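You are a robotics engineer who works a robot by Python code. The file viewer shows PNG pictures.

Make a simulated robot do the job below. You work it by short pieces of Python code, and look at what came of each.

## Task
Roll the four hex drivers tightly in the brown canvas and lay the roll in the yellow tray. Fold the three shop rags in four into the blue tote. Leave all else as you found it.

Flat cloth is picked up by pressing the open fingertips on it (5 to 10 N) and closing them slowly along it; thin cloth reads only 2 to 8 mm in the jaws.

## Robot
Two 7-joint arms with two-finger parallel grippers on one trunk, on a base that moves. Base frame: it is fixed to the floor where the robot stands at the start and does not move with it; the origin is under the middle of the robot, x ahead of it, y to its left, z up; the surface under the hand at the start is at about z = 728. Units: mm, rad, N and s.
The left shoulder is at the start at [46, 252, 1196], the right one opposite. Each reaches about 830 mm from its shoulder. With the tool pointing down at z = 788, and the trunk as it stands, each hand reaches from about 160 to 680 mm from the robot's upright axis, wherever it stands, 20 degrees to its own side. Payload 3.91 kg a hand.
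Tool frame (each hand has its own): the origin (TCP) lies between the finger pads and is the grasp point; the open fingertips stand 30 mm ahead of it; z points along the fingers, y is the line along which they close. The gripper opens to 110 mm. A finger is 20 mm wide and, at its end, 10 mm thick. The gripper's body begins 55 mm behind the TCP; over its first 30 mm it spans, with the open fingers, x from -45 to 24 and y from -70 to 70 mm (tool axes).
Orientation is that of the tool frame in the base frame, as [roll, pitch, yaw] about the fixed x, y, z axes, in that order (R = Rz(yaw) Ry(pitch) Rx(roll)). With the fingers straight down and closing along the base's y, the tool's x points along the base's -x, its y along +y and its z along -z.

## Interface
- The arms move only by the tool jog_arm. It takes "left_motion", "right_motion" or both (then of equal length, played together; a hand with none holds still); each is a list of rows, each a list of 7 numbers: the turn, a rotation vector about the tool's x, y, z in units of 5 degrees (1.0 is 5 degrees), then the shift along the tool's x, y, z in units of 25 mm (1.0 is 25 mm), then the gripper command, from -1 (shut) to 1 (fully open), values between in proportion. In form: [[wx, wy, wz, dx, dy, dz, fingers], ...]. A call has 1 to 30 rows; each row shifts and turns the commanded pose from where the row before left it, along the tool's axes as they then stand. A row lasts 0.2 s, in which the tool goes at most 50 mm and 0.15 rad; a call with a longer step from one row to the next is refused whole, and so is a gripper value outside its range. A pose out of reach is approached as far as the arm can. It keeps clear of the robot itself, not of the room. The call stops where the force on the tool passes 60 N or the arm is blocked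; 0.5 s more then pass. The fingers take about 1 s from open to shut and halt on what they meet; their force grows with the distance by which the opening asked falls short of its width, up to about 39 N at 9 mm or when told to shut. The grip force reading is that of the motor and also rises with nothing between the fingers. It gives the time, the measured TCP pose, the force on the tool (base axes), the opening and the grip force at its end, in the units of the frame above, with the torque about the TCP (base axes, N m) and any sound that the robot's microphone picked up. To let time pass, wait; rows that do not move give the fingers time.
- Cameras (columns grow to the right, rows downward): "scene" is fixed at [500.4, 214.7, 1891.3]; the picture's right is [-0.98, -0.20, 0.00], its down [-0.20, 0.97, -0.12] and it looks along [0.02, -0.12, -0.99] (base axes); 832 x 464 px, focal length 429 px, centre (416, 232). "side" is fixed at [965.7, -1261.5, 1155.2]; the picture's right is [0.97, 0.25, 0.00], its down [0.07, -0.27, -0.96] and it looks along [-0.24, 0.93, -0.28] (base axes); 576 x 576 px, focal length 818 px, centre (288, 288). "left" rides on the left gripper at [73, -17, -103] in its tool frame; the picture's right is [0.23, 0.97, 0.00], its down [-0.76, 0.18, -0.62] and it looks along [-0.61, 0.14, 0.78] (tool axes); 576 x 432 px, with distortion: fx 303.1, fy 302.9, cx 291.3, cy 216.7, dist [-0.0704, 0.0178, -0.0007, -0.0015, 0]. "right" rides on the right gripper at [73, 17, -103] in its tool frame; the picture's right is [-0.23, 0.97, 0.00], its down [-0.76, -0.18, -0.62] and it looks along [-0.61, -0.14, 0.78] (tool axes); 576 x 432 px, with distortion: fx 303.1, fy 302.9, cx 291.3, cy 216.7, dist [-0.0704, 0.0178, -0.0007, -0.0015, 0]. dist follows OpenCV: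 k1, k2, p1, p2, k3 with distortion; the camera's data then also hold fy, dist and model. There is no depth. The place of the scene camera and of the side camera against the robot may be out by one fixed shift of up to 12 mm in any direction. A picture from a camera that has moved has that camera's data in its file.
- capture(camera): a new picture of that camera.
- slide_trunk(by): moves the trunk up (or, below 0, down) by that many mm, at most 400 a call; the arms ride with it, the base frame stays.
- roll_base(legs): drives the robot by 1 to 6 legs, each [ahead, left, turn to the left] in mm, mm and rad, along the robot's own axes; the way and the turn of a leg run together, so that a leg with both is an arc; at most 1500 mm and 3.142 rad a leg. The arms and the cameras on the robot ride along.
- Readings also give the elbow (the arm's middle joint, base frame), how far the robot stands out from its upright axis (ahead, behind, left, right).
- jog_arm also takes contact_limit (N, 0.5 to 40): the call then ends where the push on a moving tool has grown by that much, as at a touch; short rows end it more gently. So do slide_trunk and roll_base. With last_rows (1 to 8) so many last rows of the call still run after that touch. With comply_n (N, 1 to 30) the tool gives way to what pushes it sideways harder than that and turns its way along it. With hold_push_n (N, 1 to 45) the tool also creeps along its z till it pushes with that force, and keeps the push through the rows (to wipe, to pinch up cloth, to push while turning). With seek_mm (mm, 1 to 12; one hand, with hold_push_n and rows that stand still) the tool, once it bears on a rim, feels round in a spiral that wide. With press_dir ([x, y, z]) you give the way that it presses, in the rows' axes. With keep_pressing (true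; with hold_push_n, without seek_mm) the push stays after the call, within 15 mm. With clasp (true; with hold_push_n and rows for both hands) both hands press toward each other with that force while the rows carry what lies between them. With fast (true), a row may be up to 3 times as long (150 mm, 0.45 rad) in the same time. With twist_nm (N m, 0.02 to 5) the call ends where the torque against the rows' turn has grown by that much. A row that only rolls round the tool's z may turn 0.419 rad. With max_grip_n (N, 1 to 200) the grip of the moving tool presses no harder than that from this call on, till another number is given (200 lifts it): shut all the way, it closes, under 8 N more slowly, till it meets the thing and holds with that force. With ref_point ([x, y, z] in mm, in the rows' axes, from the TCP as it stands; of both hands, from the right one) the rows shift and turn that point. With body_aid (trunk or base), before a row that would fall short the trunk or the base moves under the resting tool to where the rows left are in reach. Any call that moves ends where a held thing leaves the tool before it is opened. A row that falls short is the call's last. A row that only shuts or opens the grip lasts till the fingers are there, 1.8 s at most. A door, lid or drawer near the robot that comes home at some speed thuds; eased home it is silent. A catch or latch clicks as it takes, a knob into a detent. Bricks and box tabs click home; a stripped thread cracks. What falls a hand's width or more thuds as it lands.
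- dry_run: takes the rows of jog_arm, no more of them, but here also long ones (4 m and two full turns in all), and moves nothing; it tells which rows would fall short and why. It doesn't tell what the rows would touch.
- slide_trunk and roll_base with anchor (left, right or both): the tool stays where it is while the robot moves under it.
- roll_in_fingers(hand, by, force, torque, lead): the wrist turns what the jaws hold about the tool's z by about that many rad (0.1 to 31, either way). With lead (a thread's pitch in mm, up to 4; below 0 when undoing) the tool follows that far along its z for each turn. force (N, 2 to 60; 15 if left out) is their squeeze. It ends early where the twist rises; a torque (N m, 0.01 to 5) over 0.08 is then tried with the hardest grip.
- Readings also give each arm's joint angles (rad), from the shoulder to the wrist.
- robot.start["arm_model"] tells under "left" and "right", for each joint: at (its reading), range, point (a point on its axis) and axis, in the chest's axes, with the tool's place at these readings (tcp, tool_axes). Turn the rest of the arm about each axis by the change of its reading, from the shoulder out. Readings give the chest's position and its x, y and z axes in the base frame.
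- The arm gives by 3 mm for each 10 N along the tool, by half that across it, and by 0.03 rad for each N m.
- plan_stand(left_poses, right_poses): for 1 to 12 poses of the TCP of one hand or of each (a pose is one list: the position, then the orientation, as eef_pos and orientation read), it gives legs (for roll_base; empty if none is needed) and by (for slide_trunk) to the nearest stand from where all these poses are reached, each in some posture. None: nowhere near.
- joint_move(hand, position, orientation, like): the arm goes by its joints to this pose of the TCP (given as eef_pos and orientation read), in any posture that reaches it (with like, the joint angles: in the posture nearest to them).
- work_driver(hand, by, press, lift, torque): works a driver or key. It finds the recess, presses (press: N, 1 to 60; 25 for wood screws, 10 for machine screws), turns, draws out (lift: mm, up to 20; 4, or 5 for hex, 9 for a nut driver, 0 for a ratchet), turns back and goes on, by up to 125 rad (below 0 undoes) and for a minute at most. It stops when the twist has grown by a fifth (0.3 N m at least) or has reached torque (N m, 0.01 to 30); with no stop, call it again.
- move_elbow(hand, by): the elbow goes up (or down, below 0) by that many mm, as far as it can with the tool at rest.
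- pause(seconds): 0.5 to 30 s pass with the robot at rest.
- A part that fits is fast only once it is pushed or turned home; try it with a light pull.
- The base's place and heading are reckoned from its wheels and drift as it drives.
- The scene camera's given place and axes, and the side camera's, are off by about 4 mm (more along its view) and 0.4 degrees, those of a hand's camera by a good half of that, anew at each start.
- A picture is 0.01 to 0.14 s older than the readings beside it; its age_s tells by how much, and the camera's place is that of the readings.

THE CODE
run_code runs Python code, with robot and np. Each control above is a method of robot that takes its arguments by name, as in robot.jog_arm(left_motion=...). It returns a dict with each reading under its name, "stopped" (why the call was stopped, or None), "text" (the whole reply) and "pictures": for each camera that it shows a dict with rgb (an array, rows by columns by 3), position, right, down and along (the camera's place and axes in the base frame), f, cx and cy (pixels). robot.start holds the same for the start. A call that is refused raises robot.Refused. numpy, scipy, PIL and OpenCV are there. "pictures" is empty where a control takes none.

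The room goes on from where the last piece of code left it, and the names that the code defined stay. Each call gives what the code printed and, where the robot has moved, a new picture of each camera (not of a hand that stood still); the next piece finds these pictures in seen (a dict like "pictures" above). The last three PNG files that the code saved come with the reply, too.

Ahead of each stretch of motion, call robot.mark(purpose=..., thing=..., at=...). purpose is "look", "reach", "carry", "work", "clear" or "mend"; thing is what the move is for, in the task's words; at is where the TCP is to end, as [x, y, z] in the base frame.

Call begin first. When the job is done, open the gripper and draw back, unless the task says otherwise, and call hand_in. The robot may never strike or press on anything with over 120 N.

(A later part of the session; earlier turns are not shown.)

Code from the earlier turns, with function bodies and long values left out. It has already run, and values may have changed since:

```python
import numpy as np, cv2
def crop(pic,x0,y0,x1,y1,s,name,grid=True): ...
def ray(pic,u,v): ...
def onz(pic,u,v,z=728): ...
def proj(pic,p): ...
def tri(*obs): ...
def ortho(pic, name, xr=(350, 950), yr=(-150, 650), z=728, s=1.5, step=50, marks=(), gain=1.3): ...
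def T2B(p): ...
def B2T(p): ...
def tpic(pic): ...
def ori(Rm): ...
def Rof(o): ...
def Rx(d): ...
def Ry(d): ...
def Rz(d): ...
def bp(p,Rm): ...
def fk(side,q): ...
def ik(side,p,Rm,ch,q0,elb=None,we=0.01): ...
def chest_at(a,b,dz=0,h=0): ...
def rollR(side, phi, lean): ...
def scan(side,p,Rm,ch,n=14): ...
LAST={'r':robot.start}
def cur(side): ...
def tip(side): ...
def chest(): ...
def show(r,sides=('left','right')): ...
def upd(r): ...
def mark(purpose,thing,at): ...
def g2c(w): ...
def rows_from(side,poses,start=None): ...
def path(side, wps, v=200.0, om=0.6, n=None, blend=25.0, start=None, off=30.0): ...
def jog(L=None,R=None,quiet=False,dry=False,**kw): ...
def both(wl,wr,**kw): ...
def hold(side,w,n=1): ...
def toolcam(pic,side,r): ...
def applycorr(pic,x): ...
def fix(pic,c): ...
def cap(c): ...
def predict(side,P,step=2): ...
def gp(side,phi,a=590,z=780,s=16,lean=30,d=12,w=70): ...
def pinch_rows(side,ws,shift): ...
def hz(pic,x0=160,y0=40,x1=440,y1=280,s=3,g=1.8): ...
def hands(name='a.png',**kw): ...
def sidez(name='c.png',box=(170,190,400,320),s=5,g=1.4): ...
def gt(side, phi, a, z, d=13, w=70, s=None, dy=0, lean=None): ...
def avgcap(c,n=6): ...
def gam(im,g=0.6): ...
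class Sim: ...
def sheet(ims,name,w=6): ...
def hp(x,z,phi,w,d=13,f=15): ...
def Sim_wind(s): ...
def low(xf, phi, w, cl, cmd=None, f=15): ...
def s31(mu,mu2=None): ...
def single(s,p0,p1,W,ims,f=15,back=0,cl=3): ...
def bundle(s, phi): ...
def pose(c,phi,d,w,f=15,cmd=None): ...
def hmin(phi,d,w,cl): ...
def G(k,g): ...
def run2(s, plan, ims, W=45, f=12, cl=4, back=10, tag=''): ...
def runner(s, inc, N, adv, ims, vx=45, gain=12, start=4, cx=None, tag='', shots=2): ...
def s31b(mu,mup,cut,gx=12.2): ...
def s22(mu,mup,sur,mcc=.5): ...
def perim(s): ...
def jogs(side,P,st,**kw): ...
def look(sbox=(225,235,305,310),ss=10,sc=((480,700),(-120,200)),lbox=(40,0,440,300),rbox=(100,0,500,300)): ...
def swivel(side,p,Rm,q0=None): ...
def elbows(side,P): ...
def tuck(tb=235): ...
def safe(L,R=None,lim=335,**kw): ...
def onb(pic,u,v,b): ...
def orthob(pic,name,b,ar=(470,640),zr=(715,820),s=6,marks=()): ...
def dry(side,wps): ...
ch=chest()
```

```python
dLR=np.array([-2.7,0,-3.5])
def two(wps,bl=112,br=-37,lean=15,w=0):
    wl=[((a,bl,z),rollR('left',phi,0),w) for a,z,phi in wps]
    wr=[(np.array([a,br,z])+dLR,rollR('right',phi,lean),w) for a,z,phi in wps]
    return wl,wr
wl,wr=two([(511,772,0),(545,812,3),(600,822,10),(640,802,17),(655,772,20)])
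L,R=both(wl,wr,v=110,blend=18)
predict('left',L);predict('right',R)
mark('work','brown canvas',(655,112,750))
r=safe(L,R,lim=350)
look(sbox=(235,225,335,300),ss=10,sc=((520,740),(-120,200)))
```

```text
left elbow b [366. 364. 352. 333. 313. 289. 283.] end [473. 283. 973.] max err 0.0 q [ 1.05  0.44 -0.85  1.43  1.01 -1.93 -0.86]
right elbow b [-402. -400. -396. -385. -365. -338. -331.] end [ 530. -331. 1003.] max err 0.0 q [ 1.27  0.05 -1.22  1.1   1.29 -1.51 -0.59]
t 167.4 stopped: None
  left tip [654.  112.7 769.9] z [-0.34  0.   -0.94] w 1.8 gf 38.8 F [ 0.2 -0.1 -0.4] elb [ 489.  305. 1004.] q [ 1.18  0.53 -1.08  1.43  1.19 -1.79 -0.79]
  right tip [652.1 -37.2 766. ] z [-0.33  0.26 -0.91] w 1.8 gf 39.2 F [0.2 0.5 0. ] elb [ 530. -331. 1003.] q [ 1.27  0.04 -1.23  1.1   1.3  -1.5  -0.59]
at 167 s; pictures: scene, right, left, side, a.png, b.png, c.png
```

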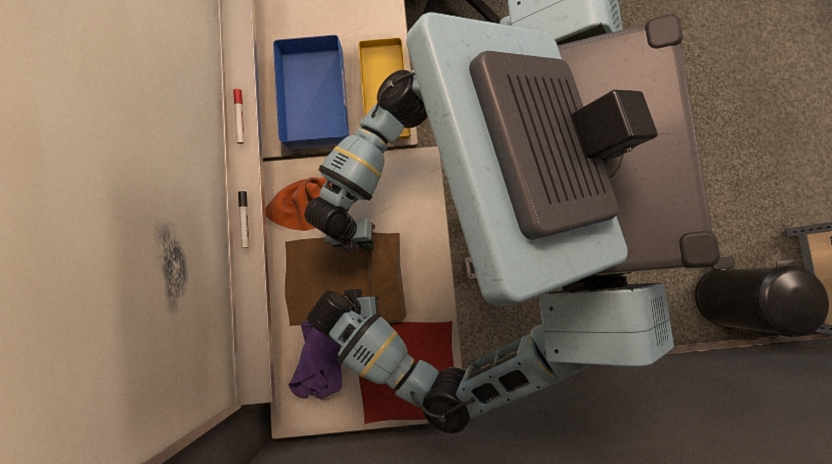

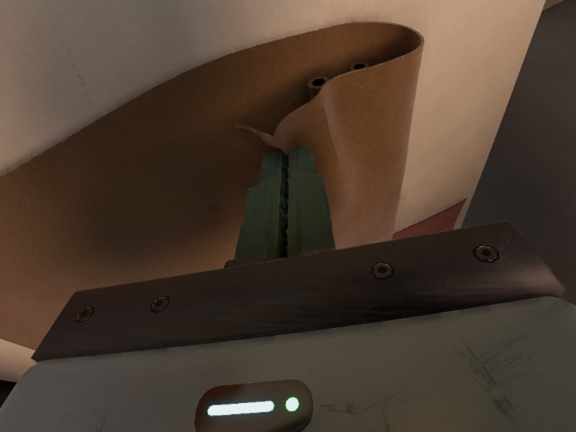

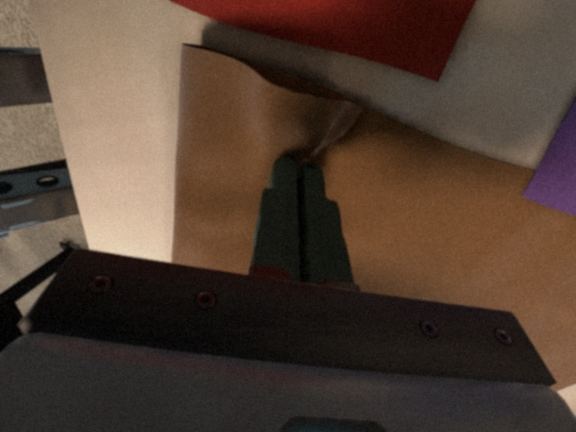

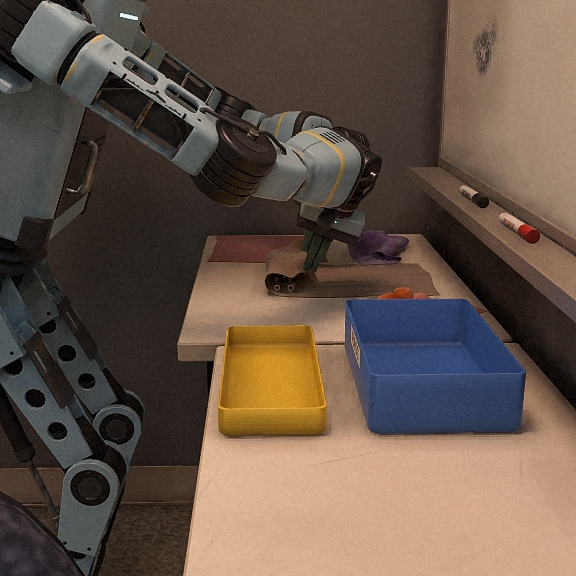

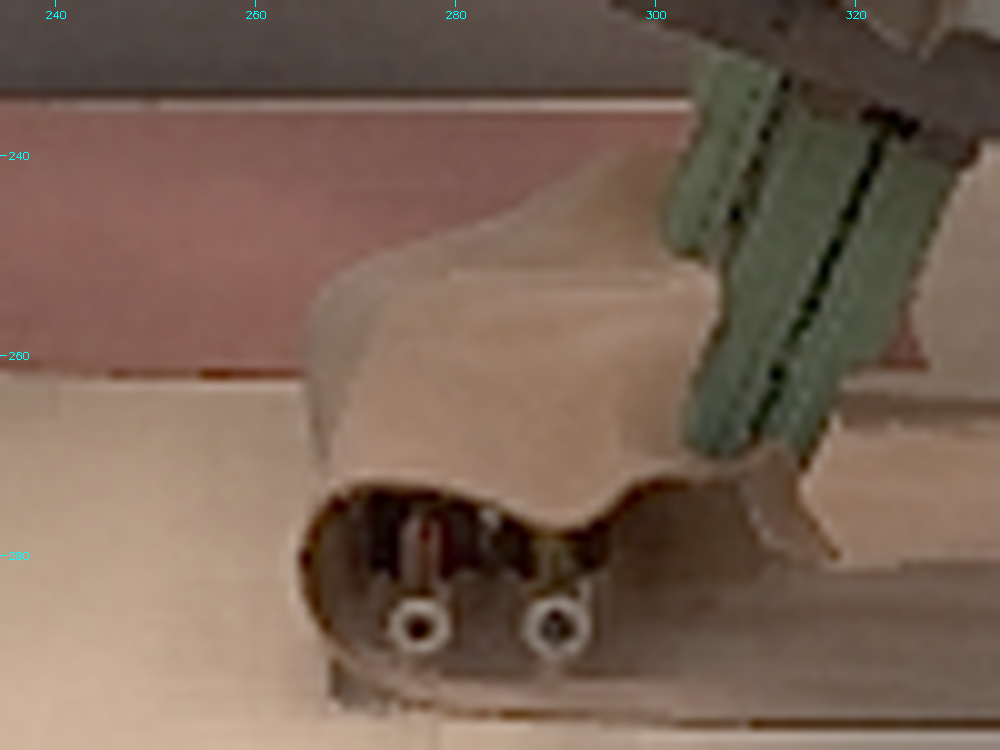

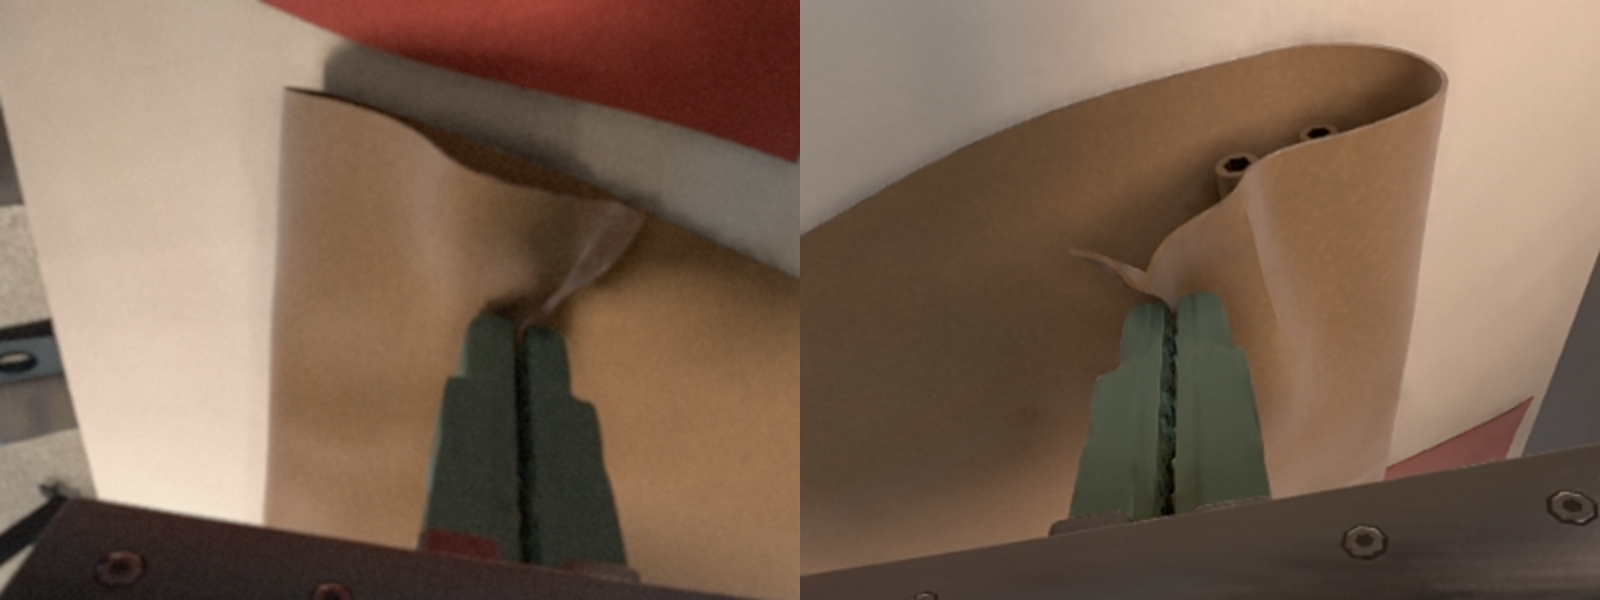

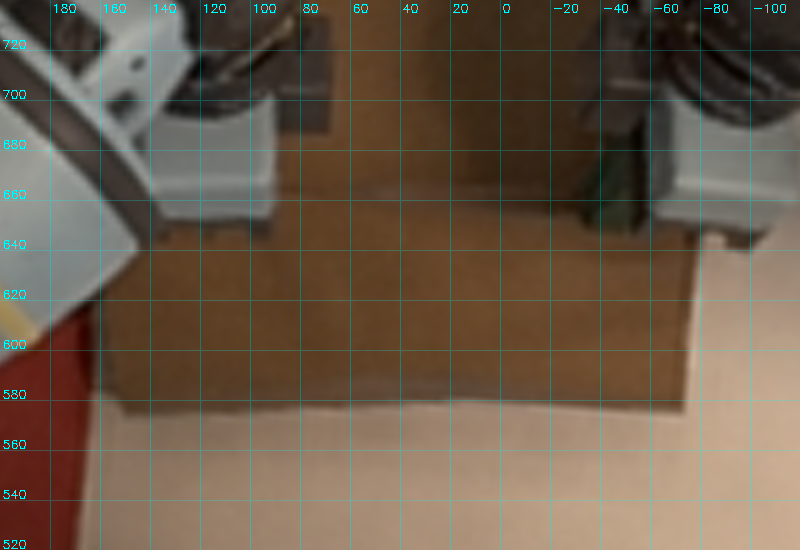

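```python
wl,wr=two([(655,758,21),(651,745,22)])
L,R=both(wl,wr,v=50,blend=5)
r=jog(L,R)
look(sbox=(235,225,335,300),ss=10,sc=((520,740),(-120,200)))
```

```text
t 168.5 stopped: None
  left tip [650.5 111.3 744.9] z [-0.37  0.   -0.93] w 1.8 gf 39.0 F [0.2 0.1 0.2] elb [489. 295. 996.] q [ 1.16  0.49 -1.1   1.35  1.18 -1.76 -0.83]
  right tip [647.9 -37.2 740.9] z [-0.36  0.25 -0.9 ] w 1.8 gf 39.4 F [-0.1  1.   0.1] elb [ 525. -318.  997.] q [ 1.25  0.01 -1.23  0.99  1.3  -1.48 -0.66]
at 169 s; pictures: scene, right, left, side, a.png, b.png, c.png
```

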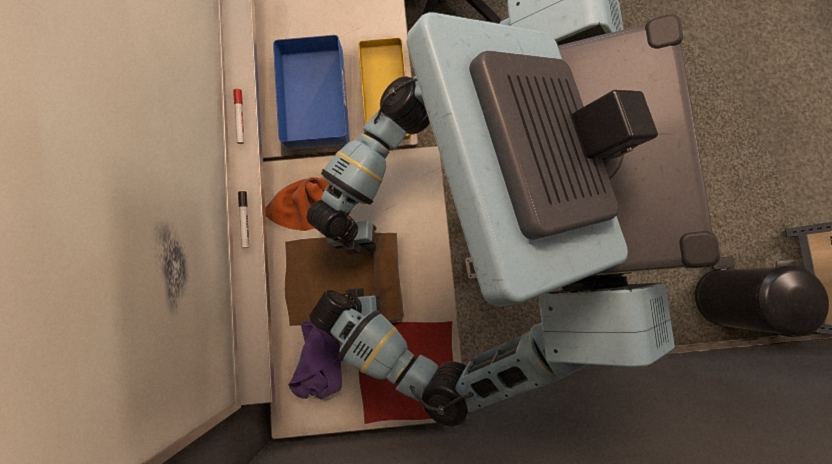

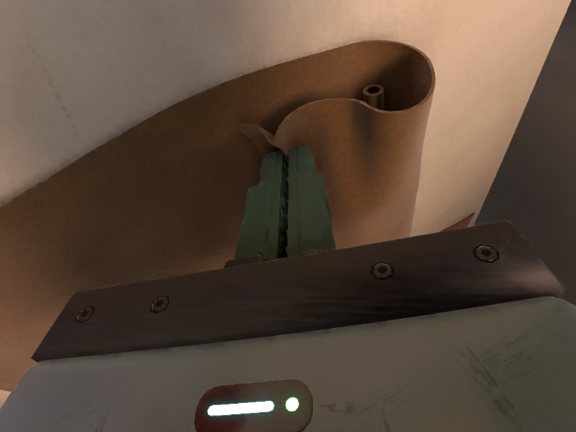

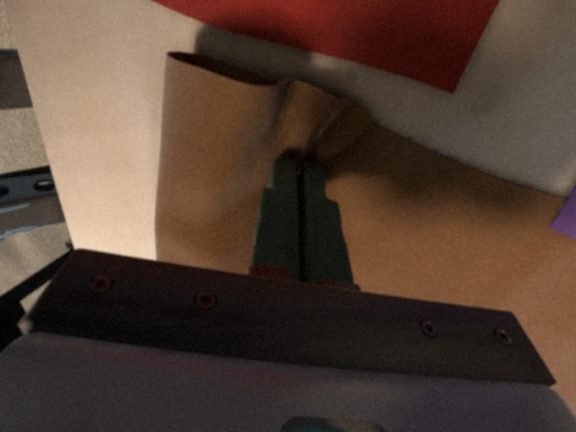

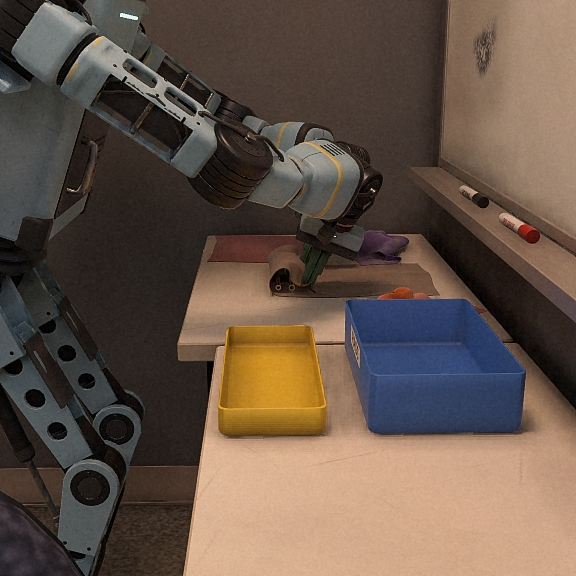

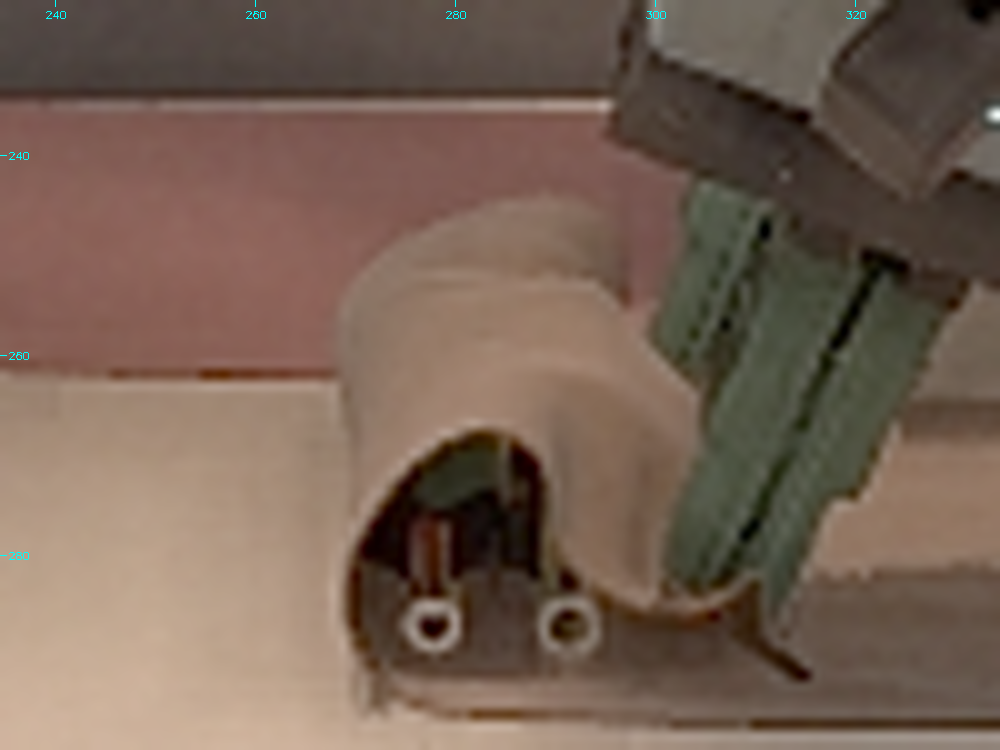

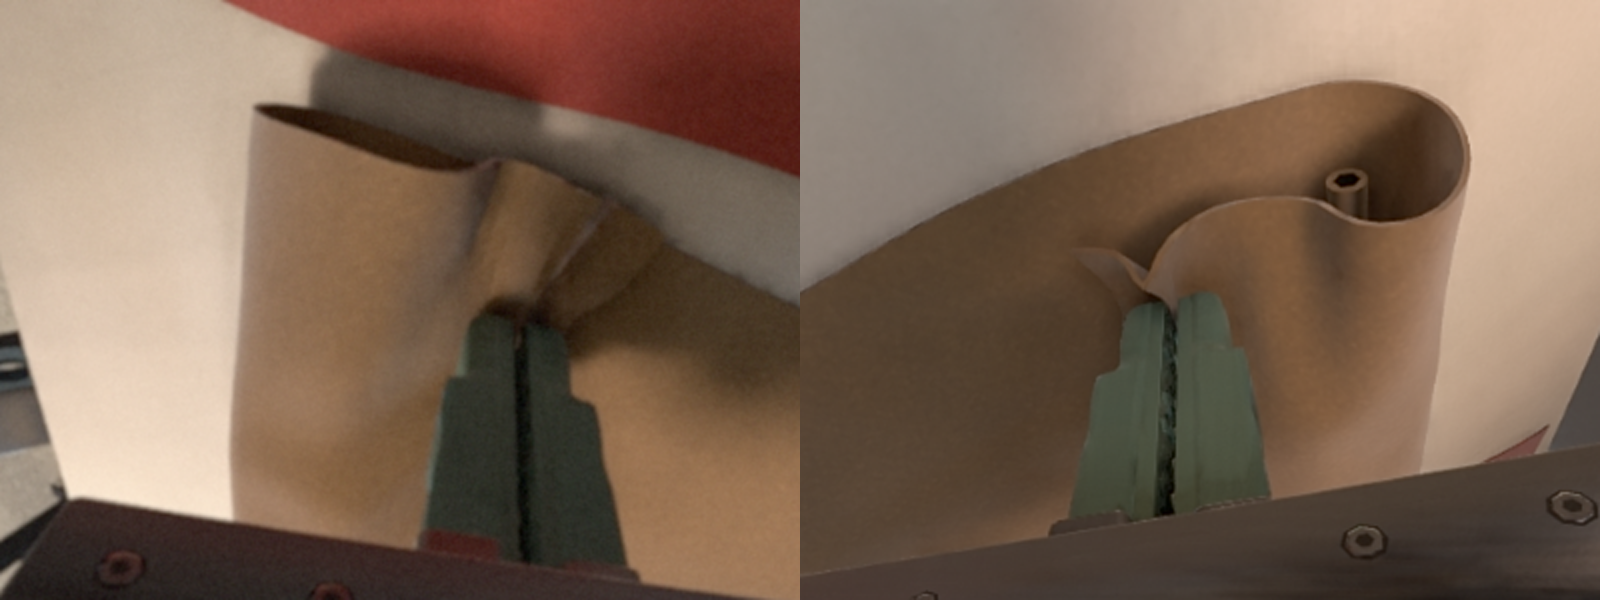

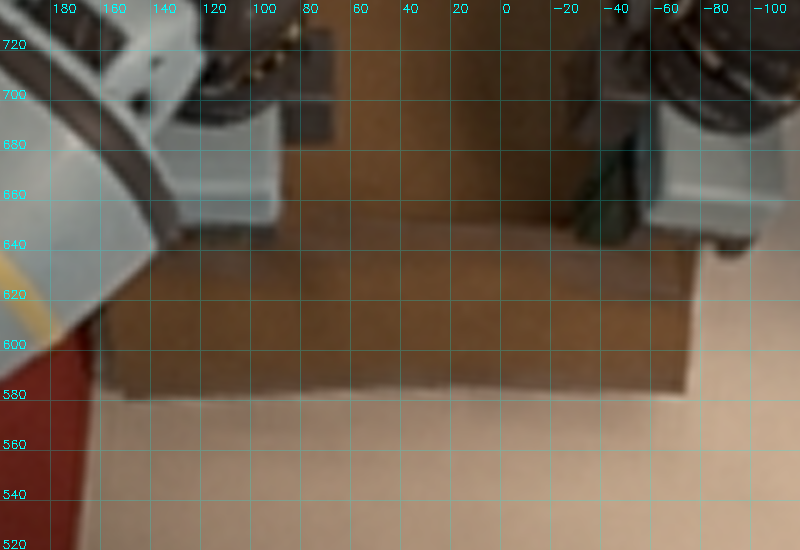

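```python
mark('clear','brown canvas',(680,110,775))
r=jog(hold('left',13,2),hold('right',13,2),quiet=True)
mark('reach','brown canvas',(800,102,775))
wl=[((664,111,747),rollR('left',20,0),14),((690,109,772),rollR('left',12,0),18),((760,104,790),rollR('left',-10,0),23),((815,102,782),rollR('left',-22,0),23)]
wr=[((661,-37,743),rollR('right',20,15),14),((687,-39,768),rollR('right',12,17),18),((757,-44,786),rollR('right',-10,22),23),((812,-46,778),rollR('right',-22,25),23)]
L,R=both(wl,wr,v=130,blend=15)
predict('left',L);predict('right',R)
r=jog(L,R)
q=avgcap('side');q['rgb']=gam(q['rgb']);crop(q,245,235,365,305,9,'a.png')
l=avgcap('left',5);rr=avgcap('right',5)
l['rgb']=gam(l['rgb'],.7);rr['rgb']=gam(rr['rgb'],.7)
ortho(l,'b.png',xr=(740,920),yr=(40,200),z=733,s=5,step=10,gain=1.1)
ortho(rr,'c.png',xr=(740,920),yr=(-130,30),z=728,s=5,step=10,gain=1.1)
```

```text
left elbow b [293. 303. 309. 308. 300. 300.] end [ 497.  300. 1010.] max err 0.0 q [ 1.21  0.51 -1.1   1.43  0.69 -1.28 -0.75]
right elbow b [-318. -342. -361. -369. -365. -365.] end [ 531. -365. 1006.] max err 0.0 q [ 1.28  0.15 -1.23  1.14  0.9  -0.92 -0.74]
t 171.6 stopped: None
  left tip [815.9 101.8 782.5] z [ 0.37 -0.   -0.93] w 22.9 gf 0.0 F [ 0.   0.5 -0.3] elb [ 497.  299. 1009.] q [ 1.21  0.51 -1.09  1.43  0.68 -1.28 -0.76]
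  right tip [812.  -44.9 778.7] z [ 0.34  0.42 -0.84] w 22.6 gf 0.1 F [ 0.2  0.4 -0.1] elb [ 532. -364. 1007.] q [ 1.28  0.15 -1.24  1.14  0.9  -0.92 -0.74]
at 172 s; pictures: scene, right, left, side, a.png, b.png, c.png
```

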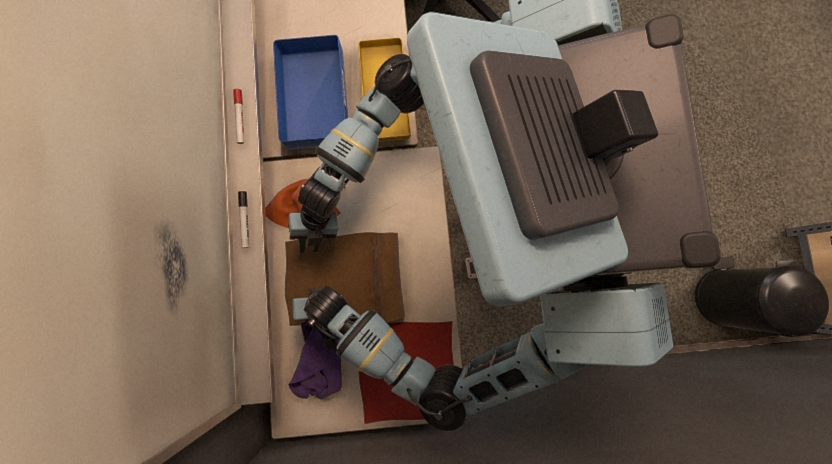

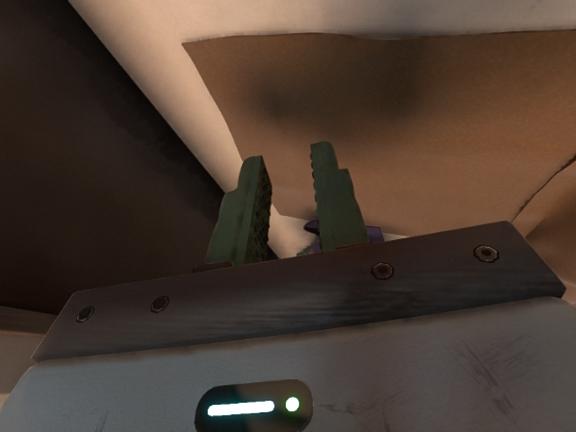

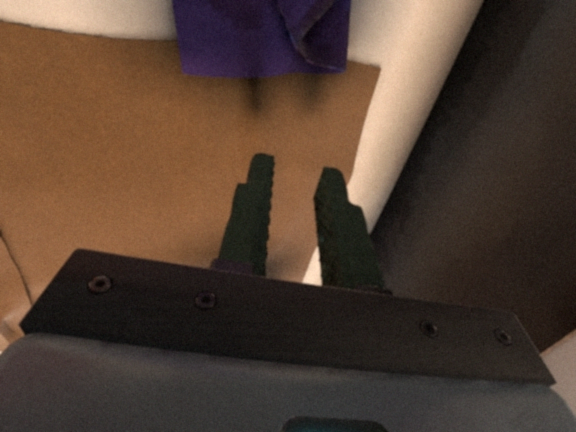

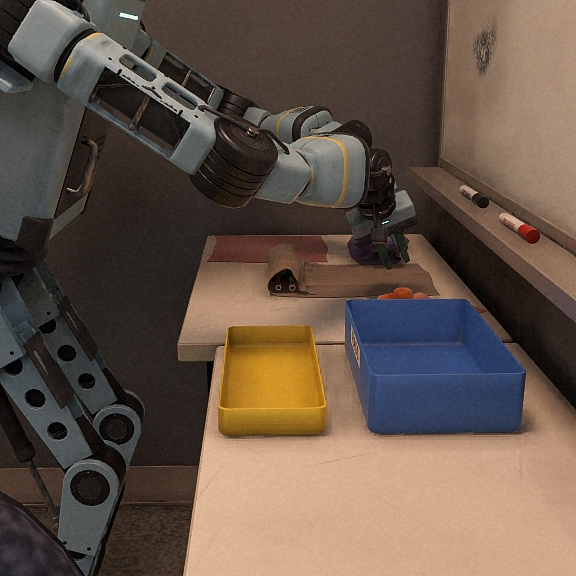

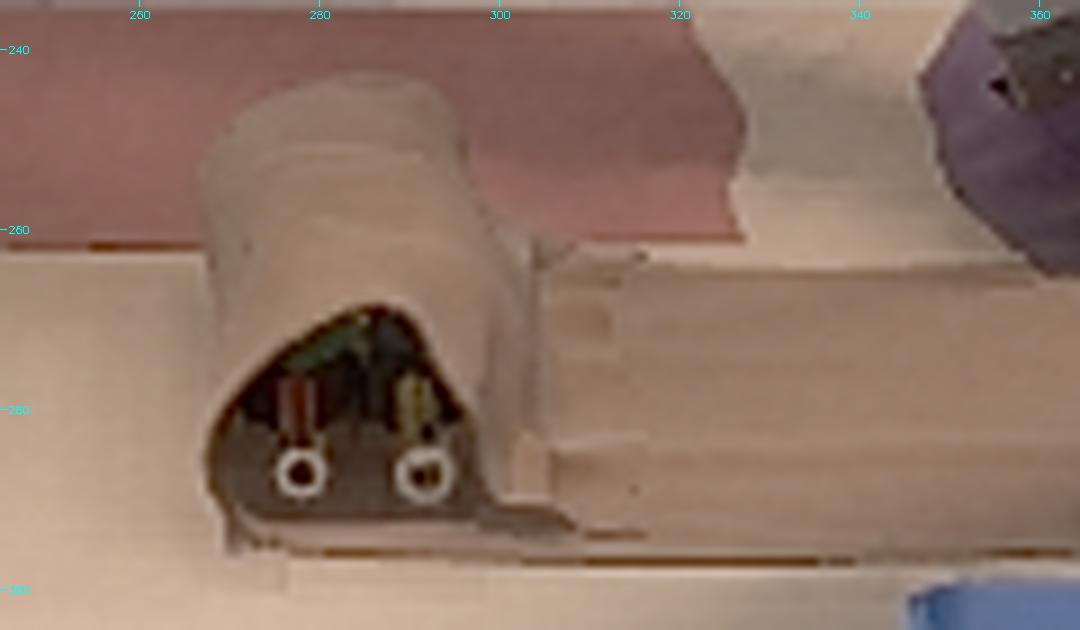

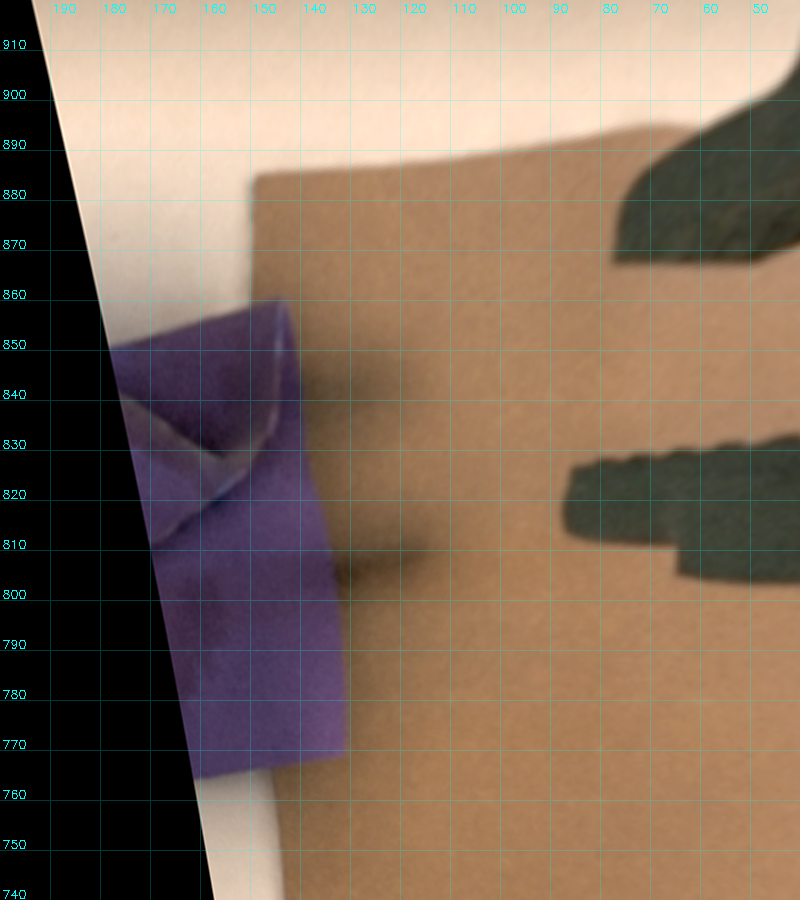

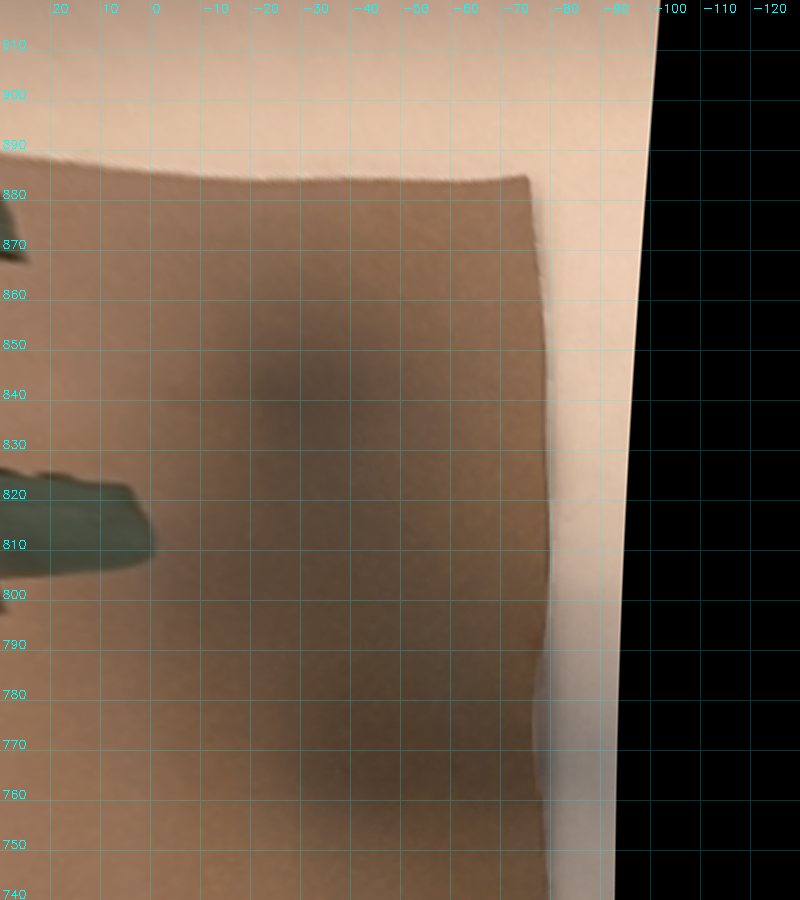

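```python
def ontip(side,c,phi,lean,w=23):
    Rm=rollR(side,phi,lean);t=np.array(c,float)+(w/2+10)*(Ry(phi)@np.array([1.,0,0]))
    if lean: t=t+10*(Ry(phi)@Rx(lean)@np.array([0,1.,0]))
    return (t,Rm,w)
mark('reach','brown canvas',(864,108,742))
wl=[ontip('left',(838,107,755),-28,0),ontip('left',(845.5,108,738),-28,0)]
wr=[ontip('right',(833,-47,750),-28,25),ontip('right',(840.5,-47,732),-28,25)]
L,R=both(wl,wr,v=100,blend=8)
r=jog(L,R)
r=jog(hold('left',23,5),hold('right',23,5),hold_push_n=5)
print(tip('left')-ontip('left',(0,0,0),-28,0)[0],tip('right')-ontip('right',(0,0,0),-28,25)[0])
sidez('a.png',(330,140,470,310),5,1.4)
```

```text
t 173.0 stopped: None
  left tip [864.2 107.8 747.1] z [ 0.47 -0.   -0.88] w 22.9 gf 0.2 F [0.3 0.4 0. ] elb [ 505.  270. 1001.] q [ 1.2   0.41 -1.1   1.17  0.6  -1.06 -0.82]
  right tip [857.3 -38.8 745.9] z [ 0.43  0.42 -0.8 ] w 22.6 gf 0.0 F [0.1 0.5 0.3] elb [ 532. -317. 1008.] q [ 1.29  0.01 -1.23  0.79  0.92 -0.7  -0.93]
t 174.2 stopped: None
  left tip [867.3 107.5 742.4] z [ 0.47 -0.   -0.88] w 22.6 gf 0.1 F [-0.7  0.5  4.2] elb [ 507.  266. 1000.] q [ 1.21  0.4  -1.1   1.13  0.6  -1.03 -0.83]
  right tip [860.7 -35.5 739.8] z [ 0.43  0.42 -0.8 ] w 22.6 gf 0.0 F [-0.2  0.4  0.2] elb [ 532. -306. 1010.] q [ 1.29 -0.03 -1.23  0.72  0.94 -0.67 -0.98]
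[848.3063098  107.45874178 732.31686297] [843.72730879 -44.57649849 726.00707502]
at 174 s; pictures: scene, right, left, side, a.png
```

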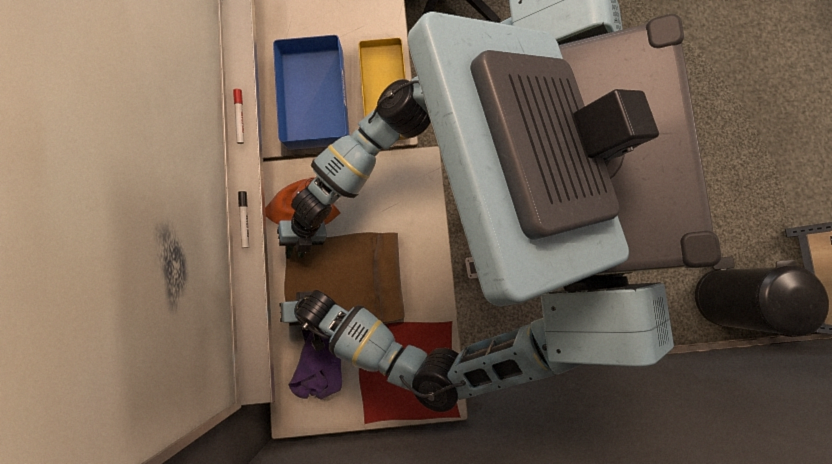

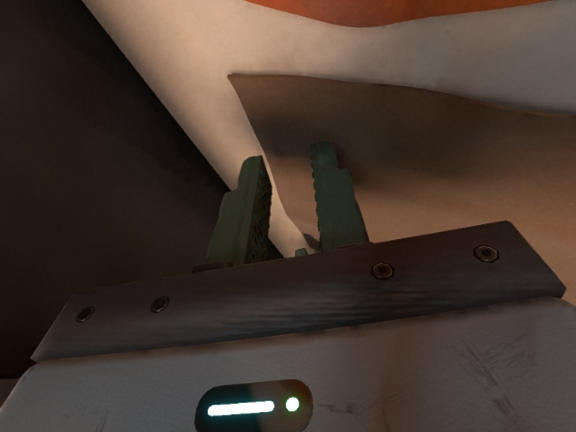

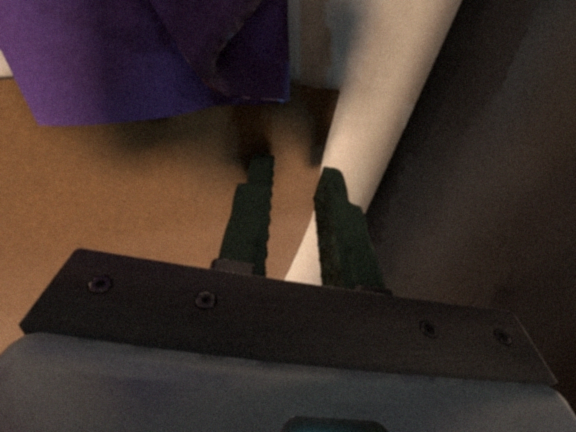

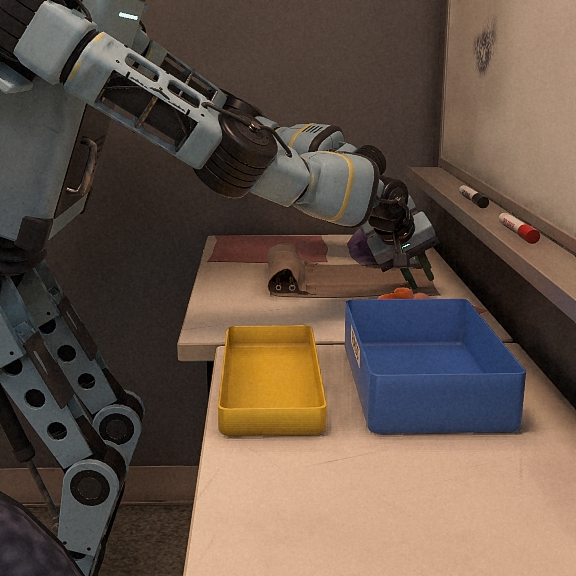

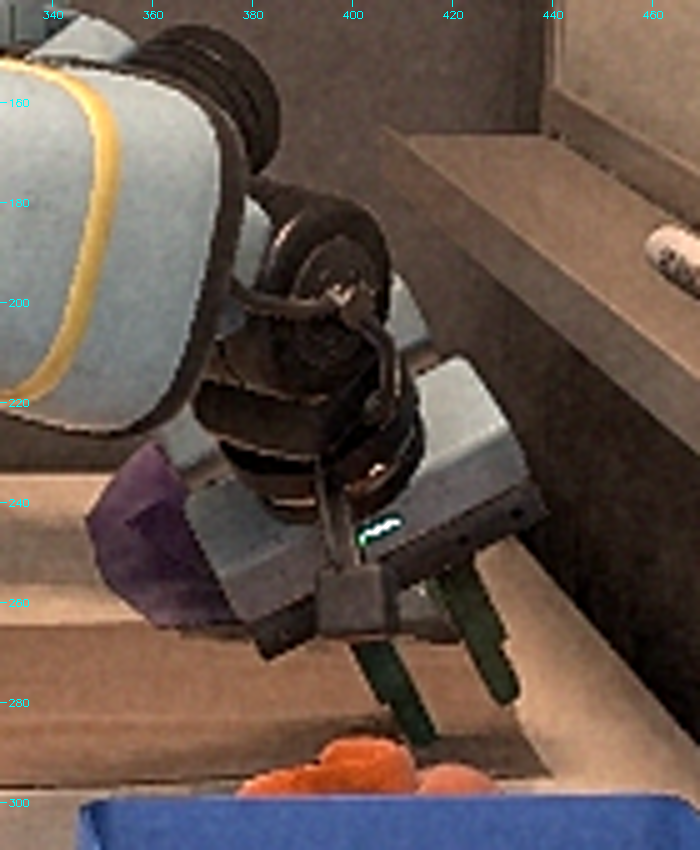

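```python
cl=tip('left')-ontip('left',(0,0,0),-28,0)[0];cr=tip('right')-ontip('right',(0,0,0),-28,25)[0]
def tcp(x): return (x[0]-30*x[1][:,2],x[1],x[2])
L=hold('left',23,3);R=hold('right',23,3)
N=9
for i in range(1,N+1):
    u=i/N;s=0.5-0.5*np.cos(np.pi*min(1,u*1.15));ph=-28*(1-np.clip((u-0.15)/0.85,0,1));w=23 if u<0.5 else 20
    L.append(tcp(ontip('left',cl+[-67*s,0,0.5*u],ph,0,w)));R.append(tcp(ontip('right',cr+[-67*s,0,1.5*u],ph,25,w)))
L+=[L[-1]]*2;R+=[R[-1]]*2
jog(L,R,dry=True)
mark('work','brown canvas',(801,107,733))
r=jog(L,R,hold_push_n=5)
look(sbox=(255,215,425,310),ss=7,sc=((540,900),(-120,200)))
```

```text
dry 14 every row is in reach
t 177.0 stopped: None
  left tip [803.3 107.2 732.5] z [-0. -0. -1.] w 19.0 gf 0.0 F [0.  1.2 3.6] elb [ 529.  234. 1017.] q [ 1.29  0.3  -1.07  0.92  0.93 -1.42 -1.05]
  right tip [800.8 -31.1 730.5] z [ 0.01  0.43 -0.9 ] w 19.0 gf 0.0 F [1.2 1.1 6.4] elb [ 540. -244. 1048.] q [ 1.39 -0.22 -1.07  0.29  1.28 -1.05 -1.25]
at 177 s; pictures: scene, right, left, side, a.png, b.png, c.png
```

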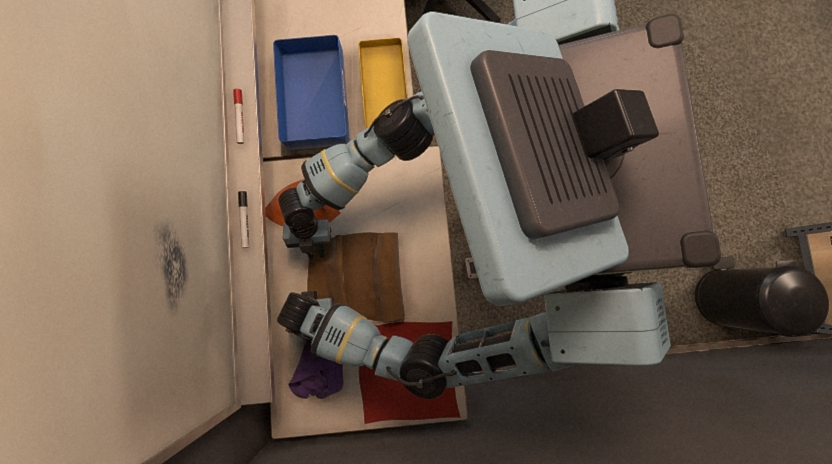

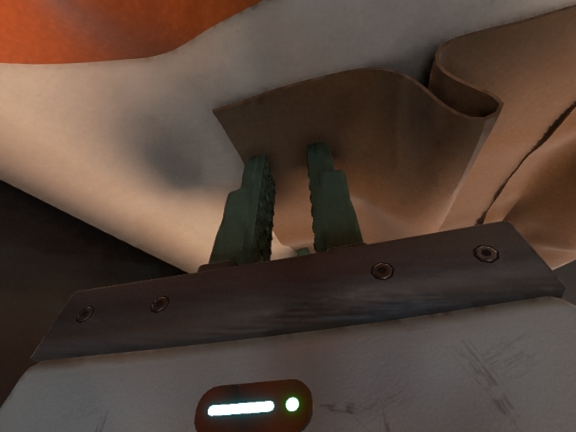

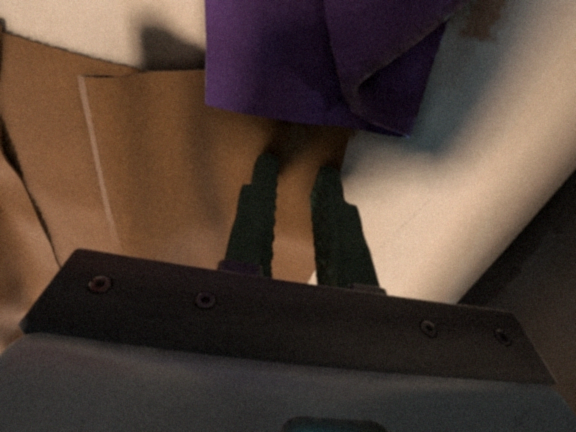

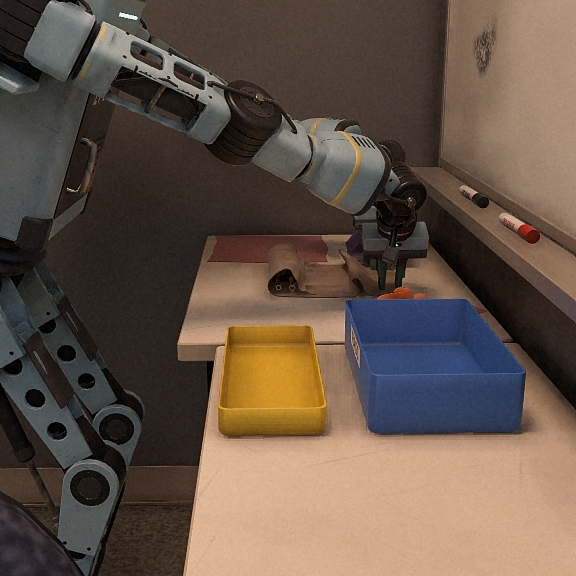

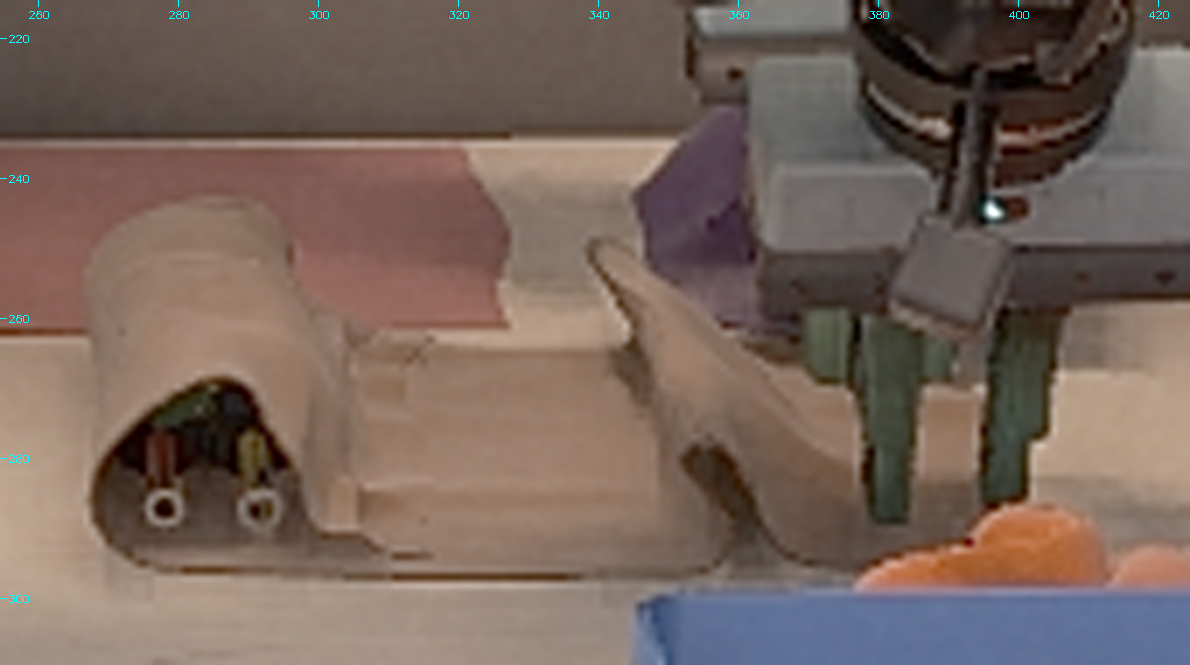

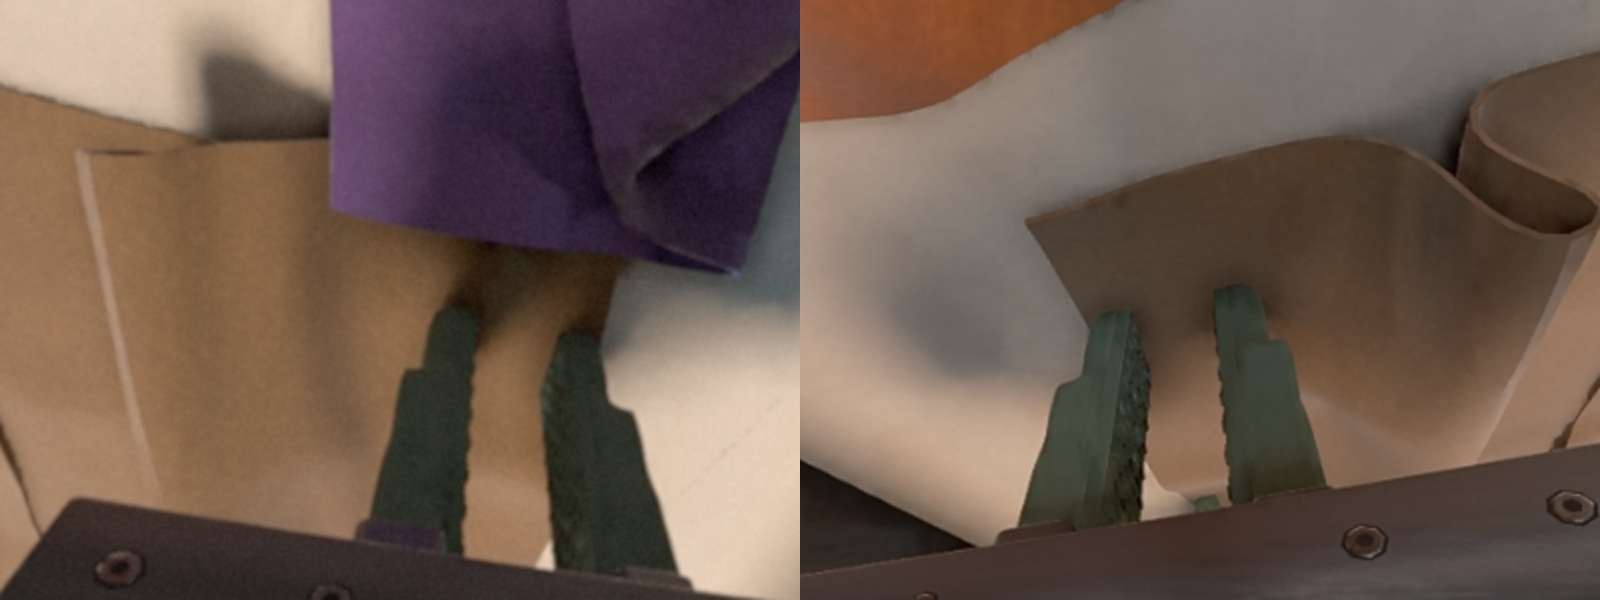

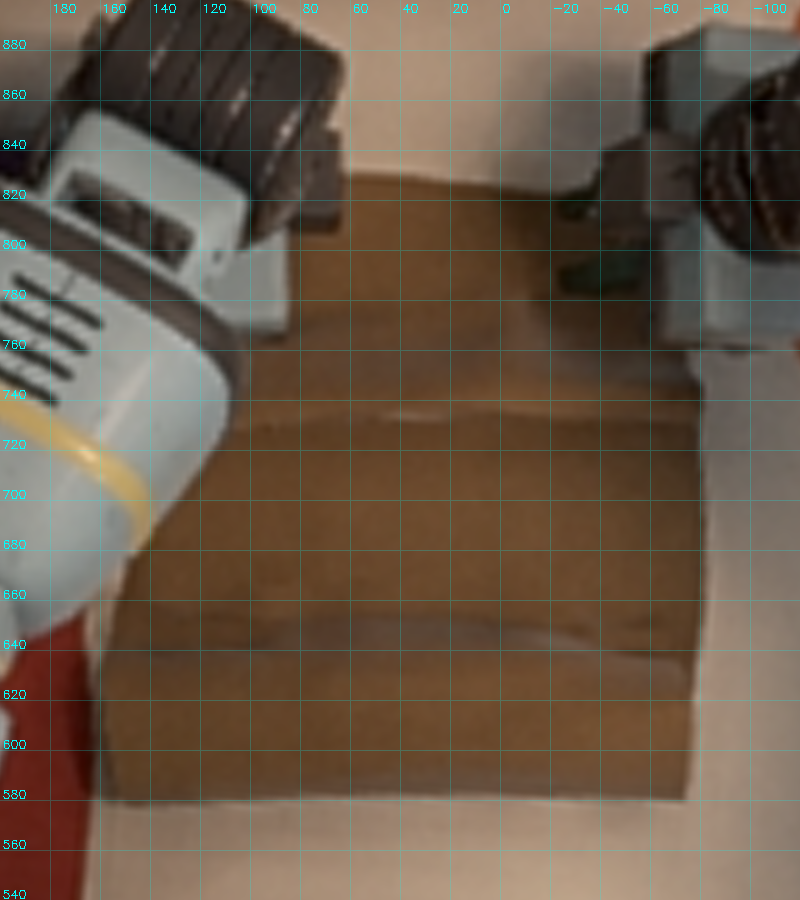

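```python
ws=[16,12.5,0,0,0]
r=jog(pinch_rows('left',ws,(0,0,0)),pinch_rows('right',ws,(0,0,0)),hold_push_n=6)
look(sbox=(255,215,425,310),ss=7,sc=((540,900),(-120,200)))
```

```text
t 179.8 stopped: None
  left tip [804.3 106.9 732.5] z [ 0. -0. -1.] w 0.0 gf 30.5 F [0.8 1.1 7.3] elb [ 530.  233. 1017.] q [ 1.29  0.3  -1.07  0.91  0.93 -1.41 -1.06]
  right tip [800.7 -31.6 730.4] z [ 0.01  0.43 -0.9 ] w 1.8 gf 39.4 F [0.7 0.9 5.3] elb [ 540. -244. 1047.] q [ 1.39 -0.22 -1.07  0.29  1.28 -1.05 -1.26]
at 180 s; pictures: scene, right, left, side, a.png, b.png, c.png
```

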